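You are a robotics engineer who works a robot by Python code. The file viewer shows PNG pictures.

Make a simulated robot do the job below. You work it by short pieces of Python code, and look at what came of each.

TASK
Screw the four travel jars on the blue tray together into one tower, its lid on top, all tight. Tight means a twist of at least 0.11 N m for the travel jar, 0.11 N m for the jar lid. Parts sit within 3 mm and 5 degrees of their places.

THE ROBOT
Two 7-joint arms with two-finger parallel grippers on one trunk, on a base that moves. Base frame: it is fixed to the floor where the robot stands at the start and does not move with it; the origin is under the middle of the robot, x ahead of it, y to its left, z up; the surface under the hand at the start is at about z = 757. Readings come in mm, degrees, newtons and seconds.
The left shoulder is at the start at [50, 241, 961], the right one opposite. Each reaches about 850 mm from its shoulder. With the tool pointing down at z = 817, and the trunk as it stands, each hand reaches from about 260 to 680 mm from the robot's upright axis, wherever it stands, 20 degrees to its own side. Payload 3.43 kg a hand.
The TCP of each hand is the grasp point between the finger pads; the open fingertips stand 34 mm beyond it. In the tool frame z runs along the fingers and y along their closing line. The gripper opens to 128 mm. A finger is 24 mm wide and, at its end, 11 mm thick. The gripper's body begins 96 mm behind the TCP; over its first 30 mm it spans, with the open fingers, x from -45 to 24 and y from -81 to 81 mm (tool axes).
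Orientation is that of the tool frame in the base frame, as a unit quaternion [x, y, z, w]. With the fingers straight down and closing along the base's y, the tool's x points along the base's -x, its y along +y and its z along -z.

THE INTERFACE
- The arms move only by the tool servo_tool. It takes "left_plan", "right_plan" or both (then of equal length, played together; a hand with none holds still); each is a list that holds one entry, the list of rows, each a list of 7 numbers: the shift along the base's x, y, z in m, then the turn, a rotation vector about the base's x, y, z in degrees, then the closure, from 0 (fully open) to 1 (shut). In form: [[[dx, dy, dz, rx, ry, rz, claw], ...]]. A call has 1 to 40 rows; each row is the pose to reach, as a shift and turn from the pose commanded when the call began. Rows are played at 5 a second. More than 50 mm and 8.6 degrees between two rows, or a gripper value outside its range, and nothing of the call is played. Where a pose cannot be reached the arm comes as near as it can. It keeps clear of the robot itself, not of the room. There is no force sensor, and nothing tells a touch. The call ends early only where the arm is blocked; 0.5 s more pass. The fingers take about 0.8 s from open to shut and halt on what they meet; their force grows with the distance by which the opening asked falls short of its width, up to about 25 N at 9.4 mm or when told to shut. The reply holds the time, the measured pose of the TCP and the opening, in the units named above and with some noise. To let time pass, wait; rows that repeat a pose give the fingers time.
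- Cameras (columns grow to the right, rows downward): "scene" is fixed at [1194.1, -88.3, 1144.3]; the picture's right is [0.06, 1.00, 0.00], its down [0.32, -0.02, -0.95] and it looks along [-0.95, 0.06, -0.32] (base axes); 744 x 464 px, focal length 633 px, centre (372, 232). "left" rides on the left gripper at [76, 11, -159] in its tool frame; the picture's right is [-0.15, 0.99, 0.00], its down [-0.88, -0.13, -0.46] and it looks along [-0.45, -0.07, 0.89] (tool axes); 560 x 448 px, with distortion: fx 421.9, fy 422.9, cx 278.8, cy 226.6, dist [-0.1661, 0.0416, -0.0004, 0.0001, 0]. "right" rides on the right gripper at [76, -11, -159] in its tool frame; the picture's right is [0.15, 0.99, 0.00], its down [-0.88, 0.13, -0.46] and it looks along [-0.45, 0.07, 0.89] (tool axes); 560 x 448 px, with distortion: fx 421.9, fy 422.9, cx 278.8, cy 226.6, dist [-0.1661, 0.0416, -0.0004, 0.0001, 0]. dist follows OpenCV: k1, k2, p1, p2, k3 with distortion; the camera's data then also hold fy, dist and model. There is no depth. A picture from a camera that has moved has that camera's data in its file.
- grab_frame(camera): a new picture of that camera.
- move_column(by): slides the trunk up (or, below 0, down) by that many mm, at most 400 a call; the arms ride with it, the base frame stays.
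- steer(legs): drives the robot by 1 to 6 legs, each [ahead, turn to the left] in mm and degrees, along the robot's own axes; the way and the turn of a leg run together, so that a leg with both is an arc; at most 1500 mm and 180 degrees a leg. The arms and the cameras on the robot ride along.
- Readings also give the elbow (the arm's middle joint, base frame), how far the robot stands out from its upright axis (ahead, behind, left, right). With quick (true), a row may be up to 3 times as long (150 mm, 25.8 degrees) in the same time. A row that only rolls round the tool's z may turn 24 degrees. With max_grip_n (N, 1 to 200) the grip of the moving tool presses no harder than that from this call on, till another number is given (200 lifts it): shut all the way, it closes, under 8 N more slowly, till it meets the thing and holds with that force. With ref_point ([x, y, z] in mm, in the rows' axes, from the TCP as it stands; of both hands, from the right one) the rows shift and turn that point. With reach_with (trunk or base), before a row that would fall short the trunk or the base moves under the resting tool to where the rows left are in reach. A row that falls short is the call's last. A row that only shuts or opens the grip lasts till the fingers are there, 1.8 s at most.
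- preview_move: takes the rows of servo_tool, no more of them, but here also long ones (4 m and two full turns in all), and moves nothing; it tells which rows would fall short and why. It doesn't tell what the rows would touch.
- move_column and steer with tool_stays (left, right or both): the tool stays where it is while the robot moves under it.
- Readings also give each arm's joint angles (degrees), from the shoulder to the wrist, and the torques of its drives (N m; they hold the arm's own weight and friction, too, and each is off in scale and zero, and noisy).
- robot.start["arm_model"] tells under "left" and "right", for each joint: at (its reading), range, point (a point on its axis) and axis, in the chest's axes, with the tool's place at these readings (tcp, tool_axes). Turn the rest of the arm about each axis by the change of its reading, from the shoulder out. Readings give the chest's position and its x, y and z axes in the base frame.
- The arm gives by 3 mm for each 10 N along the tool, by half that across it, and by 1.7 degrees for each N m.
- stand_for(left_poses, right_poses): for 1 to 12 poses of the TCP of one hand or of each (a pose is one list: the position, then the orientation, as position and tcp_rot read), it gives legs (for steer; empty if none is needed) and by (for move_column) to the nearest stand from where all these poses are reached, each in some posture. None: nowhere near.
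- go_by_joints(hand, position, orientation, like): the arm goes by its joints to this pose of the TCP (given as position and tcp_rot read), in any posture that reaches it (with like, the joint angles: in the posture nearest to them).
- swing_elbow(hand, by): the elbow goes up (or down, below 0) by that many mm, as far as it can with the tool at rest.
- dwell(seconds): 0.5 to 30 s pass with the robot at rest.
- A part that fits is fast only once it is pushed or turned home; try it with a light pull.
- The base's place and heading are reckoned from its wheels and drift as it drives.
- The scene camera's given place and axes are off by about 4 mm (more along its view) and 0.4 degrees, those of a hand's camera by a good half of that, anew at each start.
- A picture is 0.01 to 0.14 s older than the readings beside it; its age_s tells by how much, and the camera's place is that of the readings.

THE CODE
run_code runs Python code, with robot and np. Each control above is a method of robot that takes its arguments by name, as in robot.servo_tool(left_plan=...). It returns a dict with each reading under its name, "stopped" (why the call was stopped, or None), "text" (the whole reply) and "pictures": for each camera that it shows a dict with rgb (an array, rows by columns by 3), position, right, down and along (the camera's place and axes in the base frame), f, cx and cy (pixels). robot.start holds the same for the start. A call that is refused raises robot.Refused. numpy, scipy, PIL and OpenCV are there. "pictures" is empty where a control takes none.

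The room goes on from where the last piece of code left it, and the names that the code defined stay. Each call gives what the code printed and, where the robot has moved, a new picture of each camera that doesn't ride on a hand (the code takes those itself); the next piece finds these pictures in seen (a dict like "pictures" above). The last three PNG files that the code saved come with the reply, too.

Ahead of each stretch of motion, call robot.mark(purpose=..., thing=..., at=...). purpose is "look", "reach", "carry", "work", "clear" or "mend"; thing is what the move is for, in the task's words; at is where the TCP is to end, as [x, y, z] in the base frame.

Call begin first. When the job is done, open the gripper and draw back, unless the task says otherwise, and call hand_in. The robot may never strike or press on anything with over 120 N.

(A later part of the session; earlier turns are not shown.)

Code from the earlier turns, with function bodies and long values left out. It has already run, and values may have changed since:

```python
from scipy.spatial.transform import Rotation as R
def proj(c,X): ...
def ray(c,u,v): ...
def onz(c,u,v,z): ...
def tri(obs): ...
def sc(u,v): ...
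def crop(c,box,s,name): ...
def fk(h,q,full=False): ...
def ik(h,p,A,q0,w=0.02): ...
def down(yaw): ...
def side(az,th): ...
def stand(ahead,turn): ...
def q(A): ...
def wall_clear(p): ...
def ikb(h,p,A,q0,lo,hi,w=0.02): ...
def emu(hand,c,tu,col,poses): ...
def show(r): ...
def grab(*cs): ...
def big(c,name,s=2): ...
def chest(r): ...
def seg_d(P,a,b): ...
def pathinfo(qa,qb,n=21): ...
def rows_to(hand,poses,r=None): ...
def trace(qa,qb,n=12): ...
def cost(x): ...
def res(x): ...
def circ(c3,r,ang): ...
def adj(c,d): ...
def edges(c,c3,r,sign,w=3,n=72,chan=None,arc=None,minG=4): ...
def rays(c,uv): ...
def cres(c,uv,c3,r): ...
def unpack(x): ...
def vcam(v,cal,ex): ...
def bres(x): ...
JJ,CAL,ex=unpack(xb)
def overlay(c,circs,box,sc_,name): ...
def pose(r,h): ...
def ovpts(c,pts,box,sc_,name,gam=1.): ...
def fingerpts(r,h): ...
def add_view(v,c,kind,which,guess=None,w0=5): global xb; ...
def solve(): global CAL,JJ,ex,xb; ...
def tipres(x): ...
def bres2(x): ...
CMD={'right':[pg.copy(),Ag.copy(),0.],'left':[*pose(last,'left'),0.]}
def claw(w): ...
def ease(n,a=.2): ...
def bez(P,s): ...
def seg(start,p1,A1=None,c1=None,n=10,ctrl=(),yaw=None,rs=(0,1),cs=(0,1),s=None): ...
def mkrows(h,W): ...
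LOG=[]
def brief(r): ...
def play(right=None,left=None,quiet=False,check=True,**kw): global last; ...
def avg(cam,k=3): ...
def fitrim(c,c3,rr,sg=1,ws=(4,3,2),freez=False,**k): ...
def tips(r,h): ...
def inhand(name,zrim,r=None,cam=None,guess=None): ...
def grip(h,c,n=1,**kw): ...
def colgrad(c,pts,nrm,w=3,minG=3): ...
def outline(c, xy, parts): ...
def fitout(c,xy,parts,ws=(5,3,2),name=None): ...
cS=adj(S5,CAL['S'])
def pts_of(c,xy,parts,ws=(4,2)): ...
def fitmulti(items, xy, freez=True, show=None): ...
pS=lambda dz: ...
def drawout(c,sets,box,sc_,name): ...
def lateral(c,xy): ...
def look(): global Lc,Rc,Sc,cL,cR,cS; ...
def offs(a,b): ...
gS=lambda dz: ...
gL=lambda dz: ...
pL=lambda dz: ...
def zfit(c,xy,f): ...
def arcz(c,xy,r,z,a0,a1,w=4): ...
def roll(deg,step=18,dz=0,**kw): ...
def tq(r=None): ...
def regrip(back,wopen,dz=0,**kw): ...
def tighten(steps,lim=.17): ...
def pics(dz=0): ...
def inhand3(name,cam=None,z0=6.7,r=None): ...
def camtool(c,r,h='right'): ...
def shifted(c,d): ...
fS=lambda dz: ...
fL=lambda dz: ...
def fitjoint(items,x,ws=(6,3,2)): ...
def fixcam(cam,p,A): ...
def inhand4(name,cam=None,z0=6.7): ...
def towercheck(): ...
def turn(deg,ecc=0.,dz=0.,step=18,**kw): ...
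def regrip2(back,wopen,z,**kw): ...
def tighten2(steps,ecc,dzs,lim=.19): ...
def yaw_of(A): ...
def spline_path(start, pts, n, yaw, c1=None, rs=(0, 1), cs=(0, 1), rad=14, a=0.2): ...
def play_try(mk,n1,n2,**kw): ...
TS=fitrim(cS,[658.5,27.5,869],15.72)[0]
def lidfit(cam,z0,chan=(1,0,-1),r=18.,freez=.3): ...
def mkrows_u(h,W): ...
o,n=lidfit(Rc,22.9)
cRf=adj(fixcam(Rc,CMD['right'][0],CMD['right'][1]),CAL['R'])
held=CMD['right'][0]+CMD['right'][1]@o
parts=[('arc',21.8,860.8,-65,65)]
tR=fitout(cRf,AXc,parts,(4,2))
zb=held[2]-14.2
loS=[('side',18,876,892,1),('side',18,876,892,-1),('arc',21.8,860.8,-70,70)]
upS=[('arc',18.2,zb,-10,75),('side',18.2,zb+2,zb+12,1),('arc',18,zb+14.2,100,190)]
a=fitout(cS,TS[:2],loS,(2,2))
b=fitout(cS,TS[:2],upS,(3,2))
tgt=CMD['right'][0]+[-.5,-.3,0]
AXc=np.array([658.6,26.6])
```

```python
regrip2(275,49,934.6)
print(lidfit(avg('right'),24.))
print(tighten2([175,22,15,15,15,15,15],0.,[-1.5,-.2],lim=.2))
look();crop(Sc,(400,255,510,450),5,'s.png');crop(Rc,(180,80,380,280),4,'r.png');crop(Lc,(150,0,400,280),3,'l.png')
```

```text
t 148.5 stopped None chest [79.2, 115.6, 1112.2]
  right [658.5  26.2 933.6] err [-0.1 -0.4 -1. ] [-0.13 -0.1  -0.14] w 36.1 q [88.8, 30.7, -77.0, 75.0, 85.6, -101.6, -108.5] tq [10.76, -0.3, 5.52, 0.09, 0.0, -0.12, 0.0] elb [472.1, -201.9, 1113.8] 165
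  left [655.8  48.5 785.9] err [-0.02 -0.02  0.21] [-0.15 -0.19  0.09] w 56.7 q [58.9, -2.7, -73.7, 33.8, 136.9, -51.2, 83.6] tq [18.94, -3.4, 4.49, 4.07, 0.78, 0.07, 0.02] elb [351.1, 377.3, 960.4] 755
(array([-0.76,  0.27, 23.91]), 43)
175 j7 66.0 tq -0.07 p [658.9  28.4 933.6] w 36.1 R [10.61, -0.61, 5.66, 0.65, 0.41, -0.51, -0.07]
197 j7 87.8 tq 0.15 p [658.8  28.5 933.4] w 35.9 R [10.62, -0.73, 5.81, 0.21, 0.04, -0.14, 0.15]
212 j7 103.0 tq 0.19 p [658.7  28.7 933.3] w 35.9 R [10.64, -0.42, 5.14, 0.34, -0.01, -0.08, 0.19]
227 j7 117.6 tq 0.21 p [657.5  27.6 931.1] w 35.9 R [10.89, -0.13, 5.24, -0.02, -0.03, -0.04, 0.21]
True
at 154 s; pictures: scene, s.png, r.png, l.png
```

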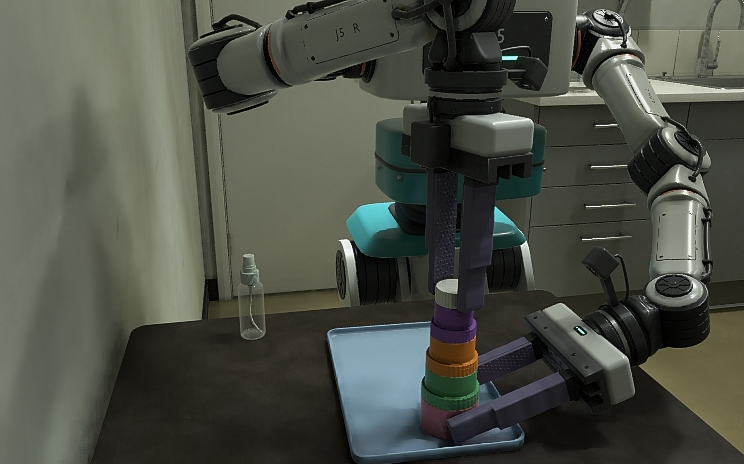

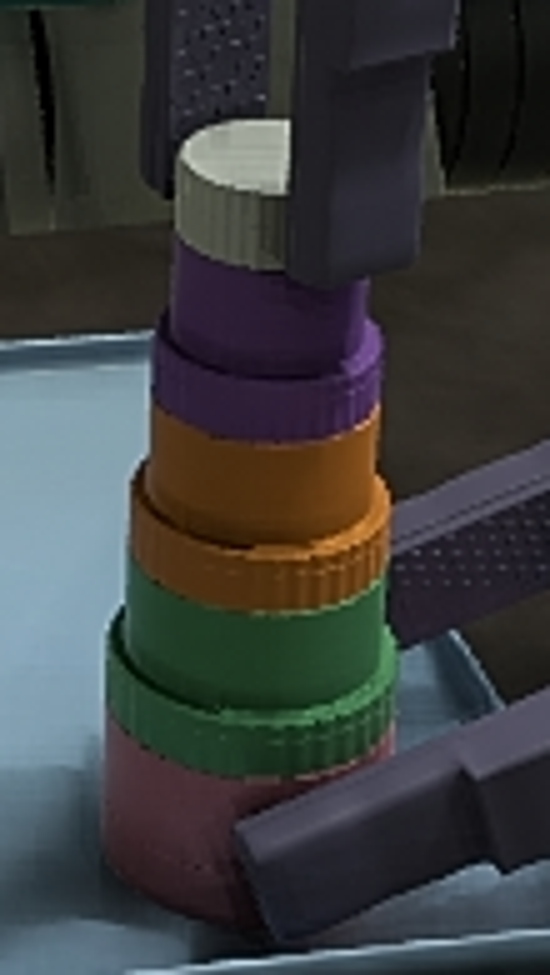

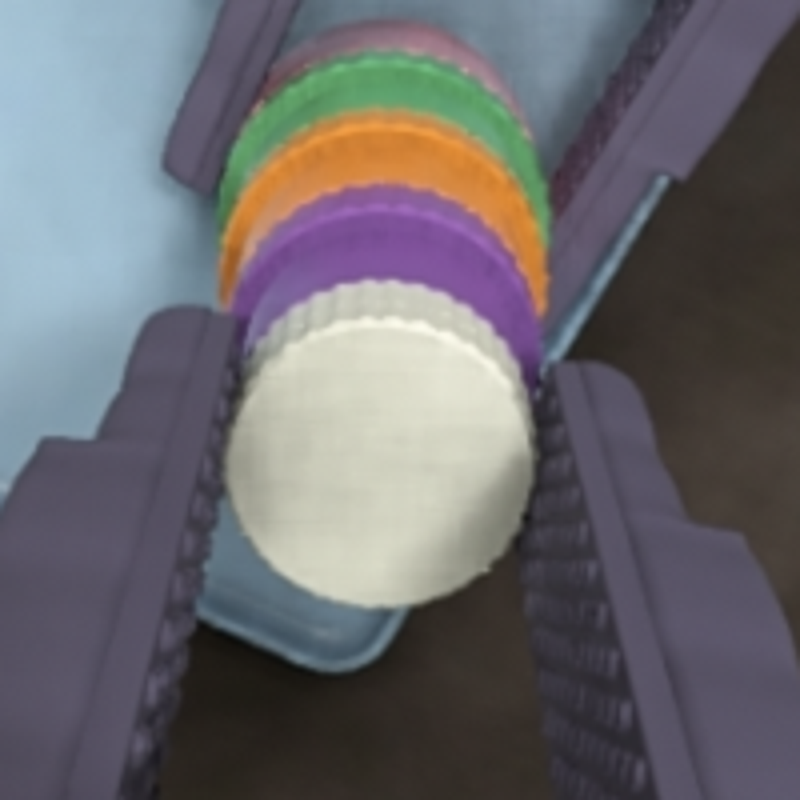

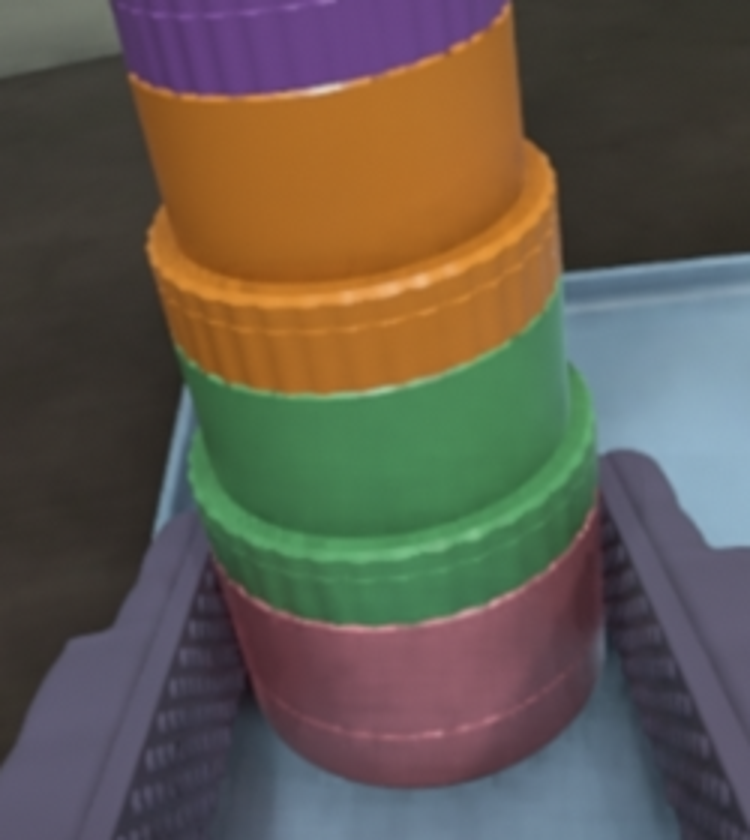

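```python
T=[];Y=[]
for i in range(3):
    r=robot.dwell(seconds=.5);T.append(tq(r));Y.append(R.from_matrix(pose(r,'right')[1]@CMD['right'][1].T).as_rotvec(degrees=True)[2])
last=r;print('wrist torque',T,'yaw give',np.round(Y,2))
free=[x['right_joint torques'][6] for x in LOG if x['right_grip_width']>53];print('free readings',np.mean(free),np.std(free),len(free))
print(tips(last,'left')[[0,2,4,6,8,10]])
print('far rim',fitrim(cS,[658,27,908.5],18.,-1,arc=(180,330)))
big(Rc,'r.png')
```

```text
wrist torque [0.21, 0.21, 0.22] yaw give [0.5 0.5 0.5]
free readings -0.03333333333333333 0.1140175425099138 9
[[686.55  25.68 764.79]
 [687.76  18.53 785.98]
 [697.38  27.56 764.8 ]
 [698.6   20.41 785.99]
 [630.68  16.01 764.73]
 [631.89   8.86 785.92]]
far rim (array([654.46,  28.06, 908.5 ]), 72, 0.15)
at 155 s; pictures: scene, r.png
```

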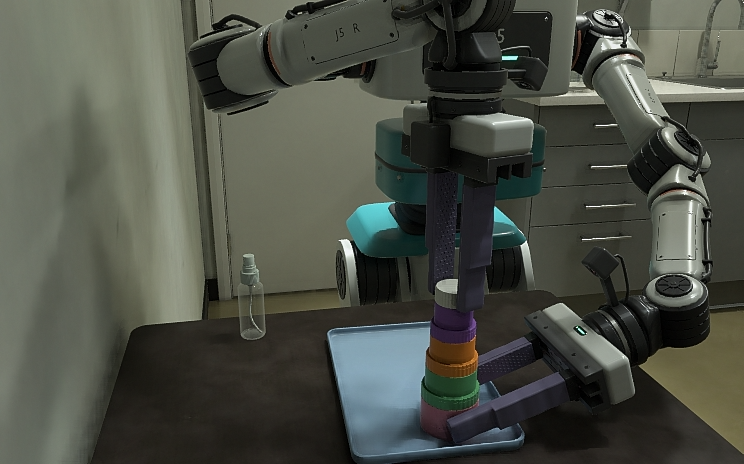

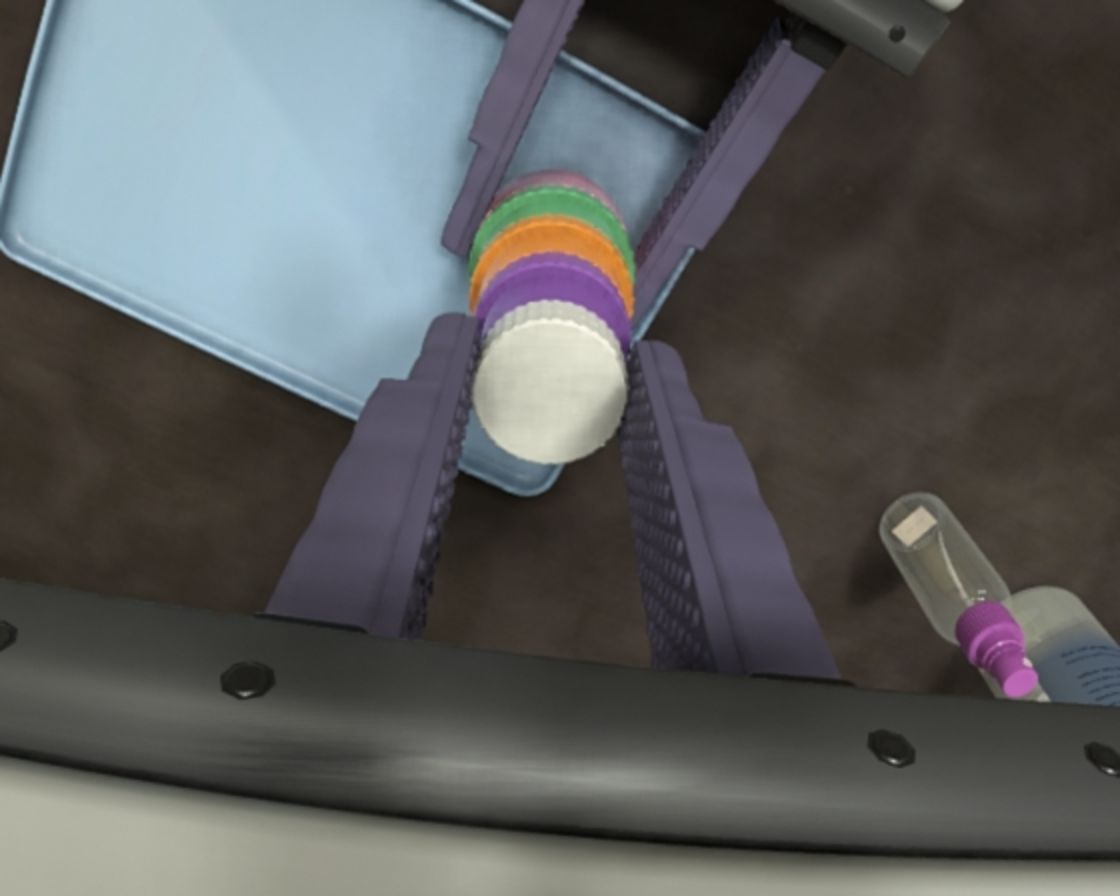

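```python
p,A,_=CMD['right'];endR=np.array([575,35,1010.])
robot.mark(purpose='clear',thing='jar lid and the tower of travel jars',at=list(endR))
grip('right',claw(56),quiet=True)
WR=spline_path(CMD['right'],[[p[0],p[1],995],endR],14,0,claw(110),cs=(.15,.8),rad=[35])
p,A,_=CMD['left'];c=claw(64.5)
WL=[[p,A,c]]*5
endL=p-125*A[:,2]+[-15,0,65]
WL+=spline_path([p,A,c],[p-62*A[:,2]+[0,0,8],endL],12,0,claw(110),cs=(.5,1),rad=[25])
print(np.array([[*w[0],128*(1-w[2])] for w in WL]))
play(right=WR,left=WL)
look();crop(Sc,(390,255,540,464),5,'s.png');big(Lc,'l.png')
```

```text
[[655.82  48.52 785.69  64.5 ]
 [655.82  48.52 785.69  64.5 ]
 [655.82  48.52 785.69  64.5 ]
 [655.82  48.52 785.69  64.5 ]
 [655.82  48.52 785.69  64.5 ]
 [654.92  53.62 788.18  64.5 ]
 [652.98  64.64 793.56  64.5 ]
 [650.47  78.87 800.51  64.5 ]
 [647.84  92.87 807.86  64.5 ]
 [644.69 105.6  817.04  64.5 ]
 [641.03 116.68 828.01  64.5 ]
 [637.02 126.21 840.26  73.36]
 [632.97 135.58 852.63  82.23]
 [628.93 144.94 865.    91.09]
 [624.88 154.3  877.36  99.95]
 [621.75 161.56 886.95 106.82]
 [620.3  164.91 891.38 110.  ]]
t 160.2 stopped None chest [79.3, 114.6, 1110.6]
  right [ 574.4   34.7 1010.1] err [-0.6 -0.3  0.1] [-0.06 -0.1  -0.01] w 110.0 q [103.0, 36.3, -83.6, 93.1, 101.4, -103.4, 133.3] tq [9.51, -1.21, 5.64, -0.98, 0.08, -0.04, -0.03] elb [453.0, -229.6, 1173.7] 140
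  left [619.4 167.1 893. ] err [-0.9   2.19  1.62] [ 0.1  -0.28  0.08] w 110.0 q [65.2, 26.9, -75.1, 72.3, 135.9, -48.4, 102.0] tq [18.39, -0.9, 7.95, 3.06, 0.83, 0.24, -0.02] elb [317.3, 530.0, 996.5] 911
at 160 s; pictures: scene, s.png, l.png
```

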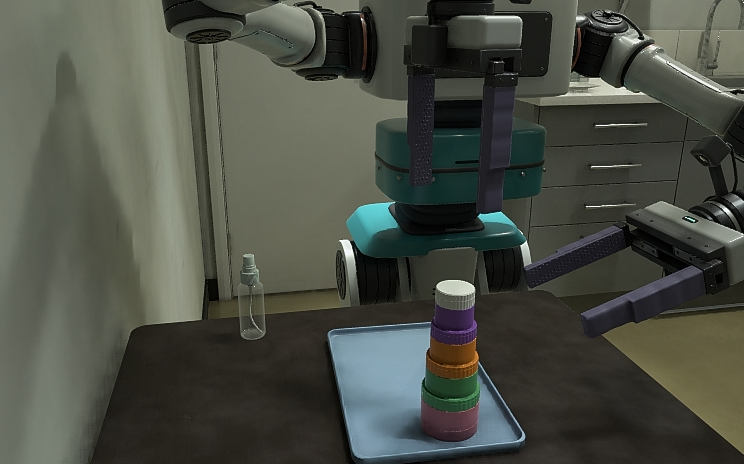

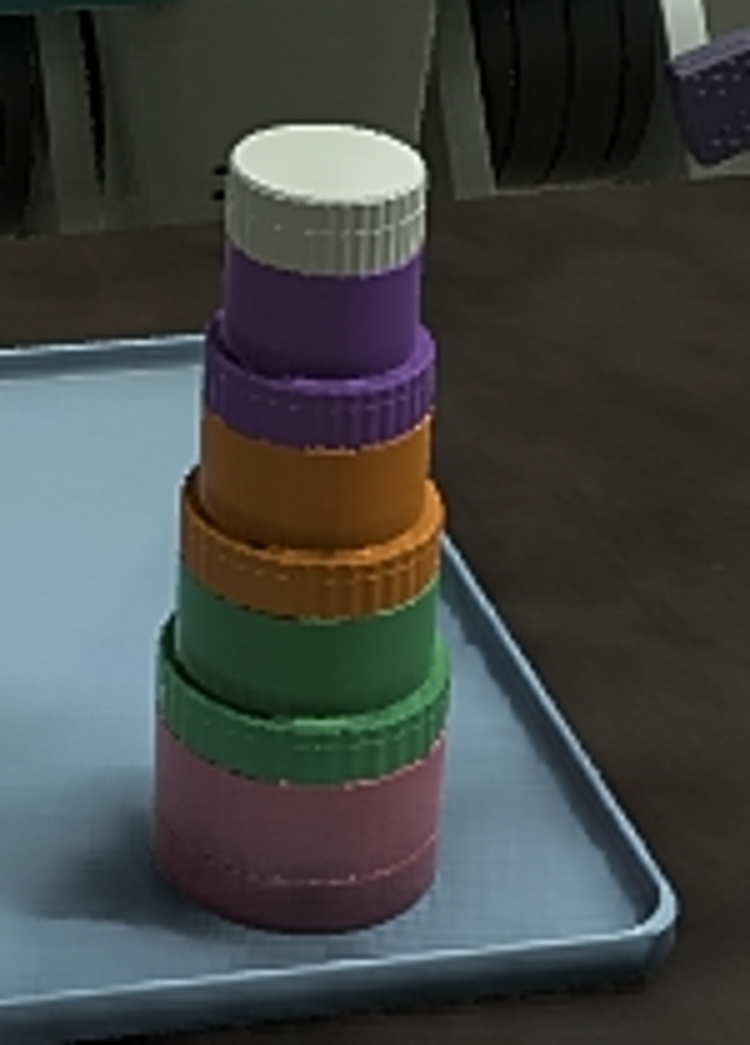

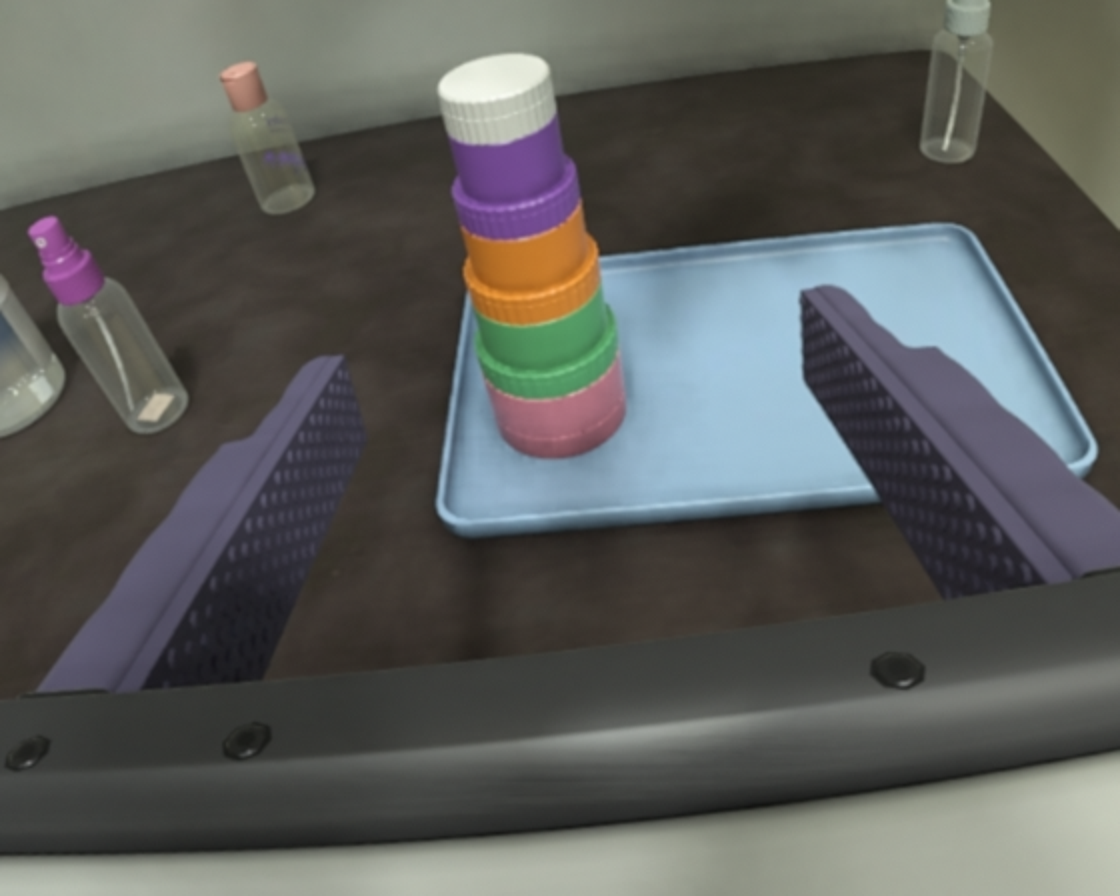

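Request:
hand_in()

```text
Handed in.
```

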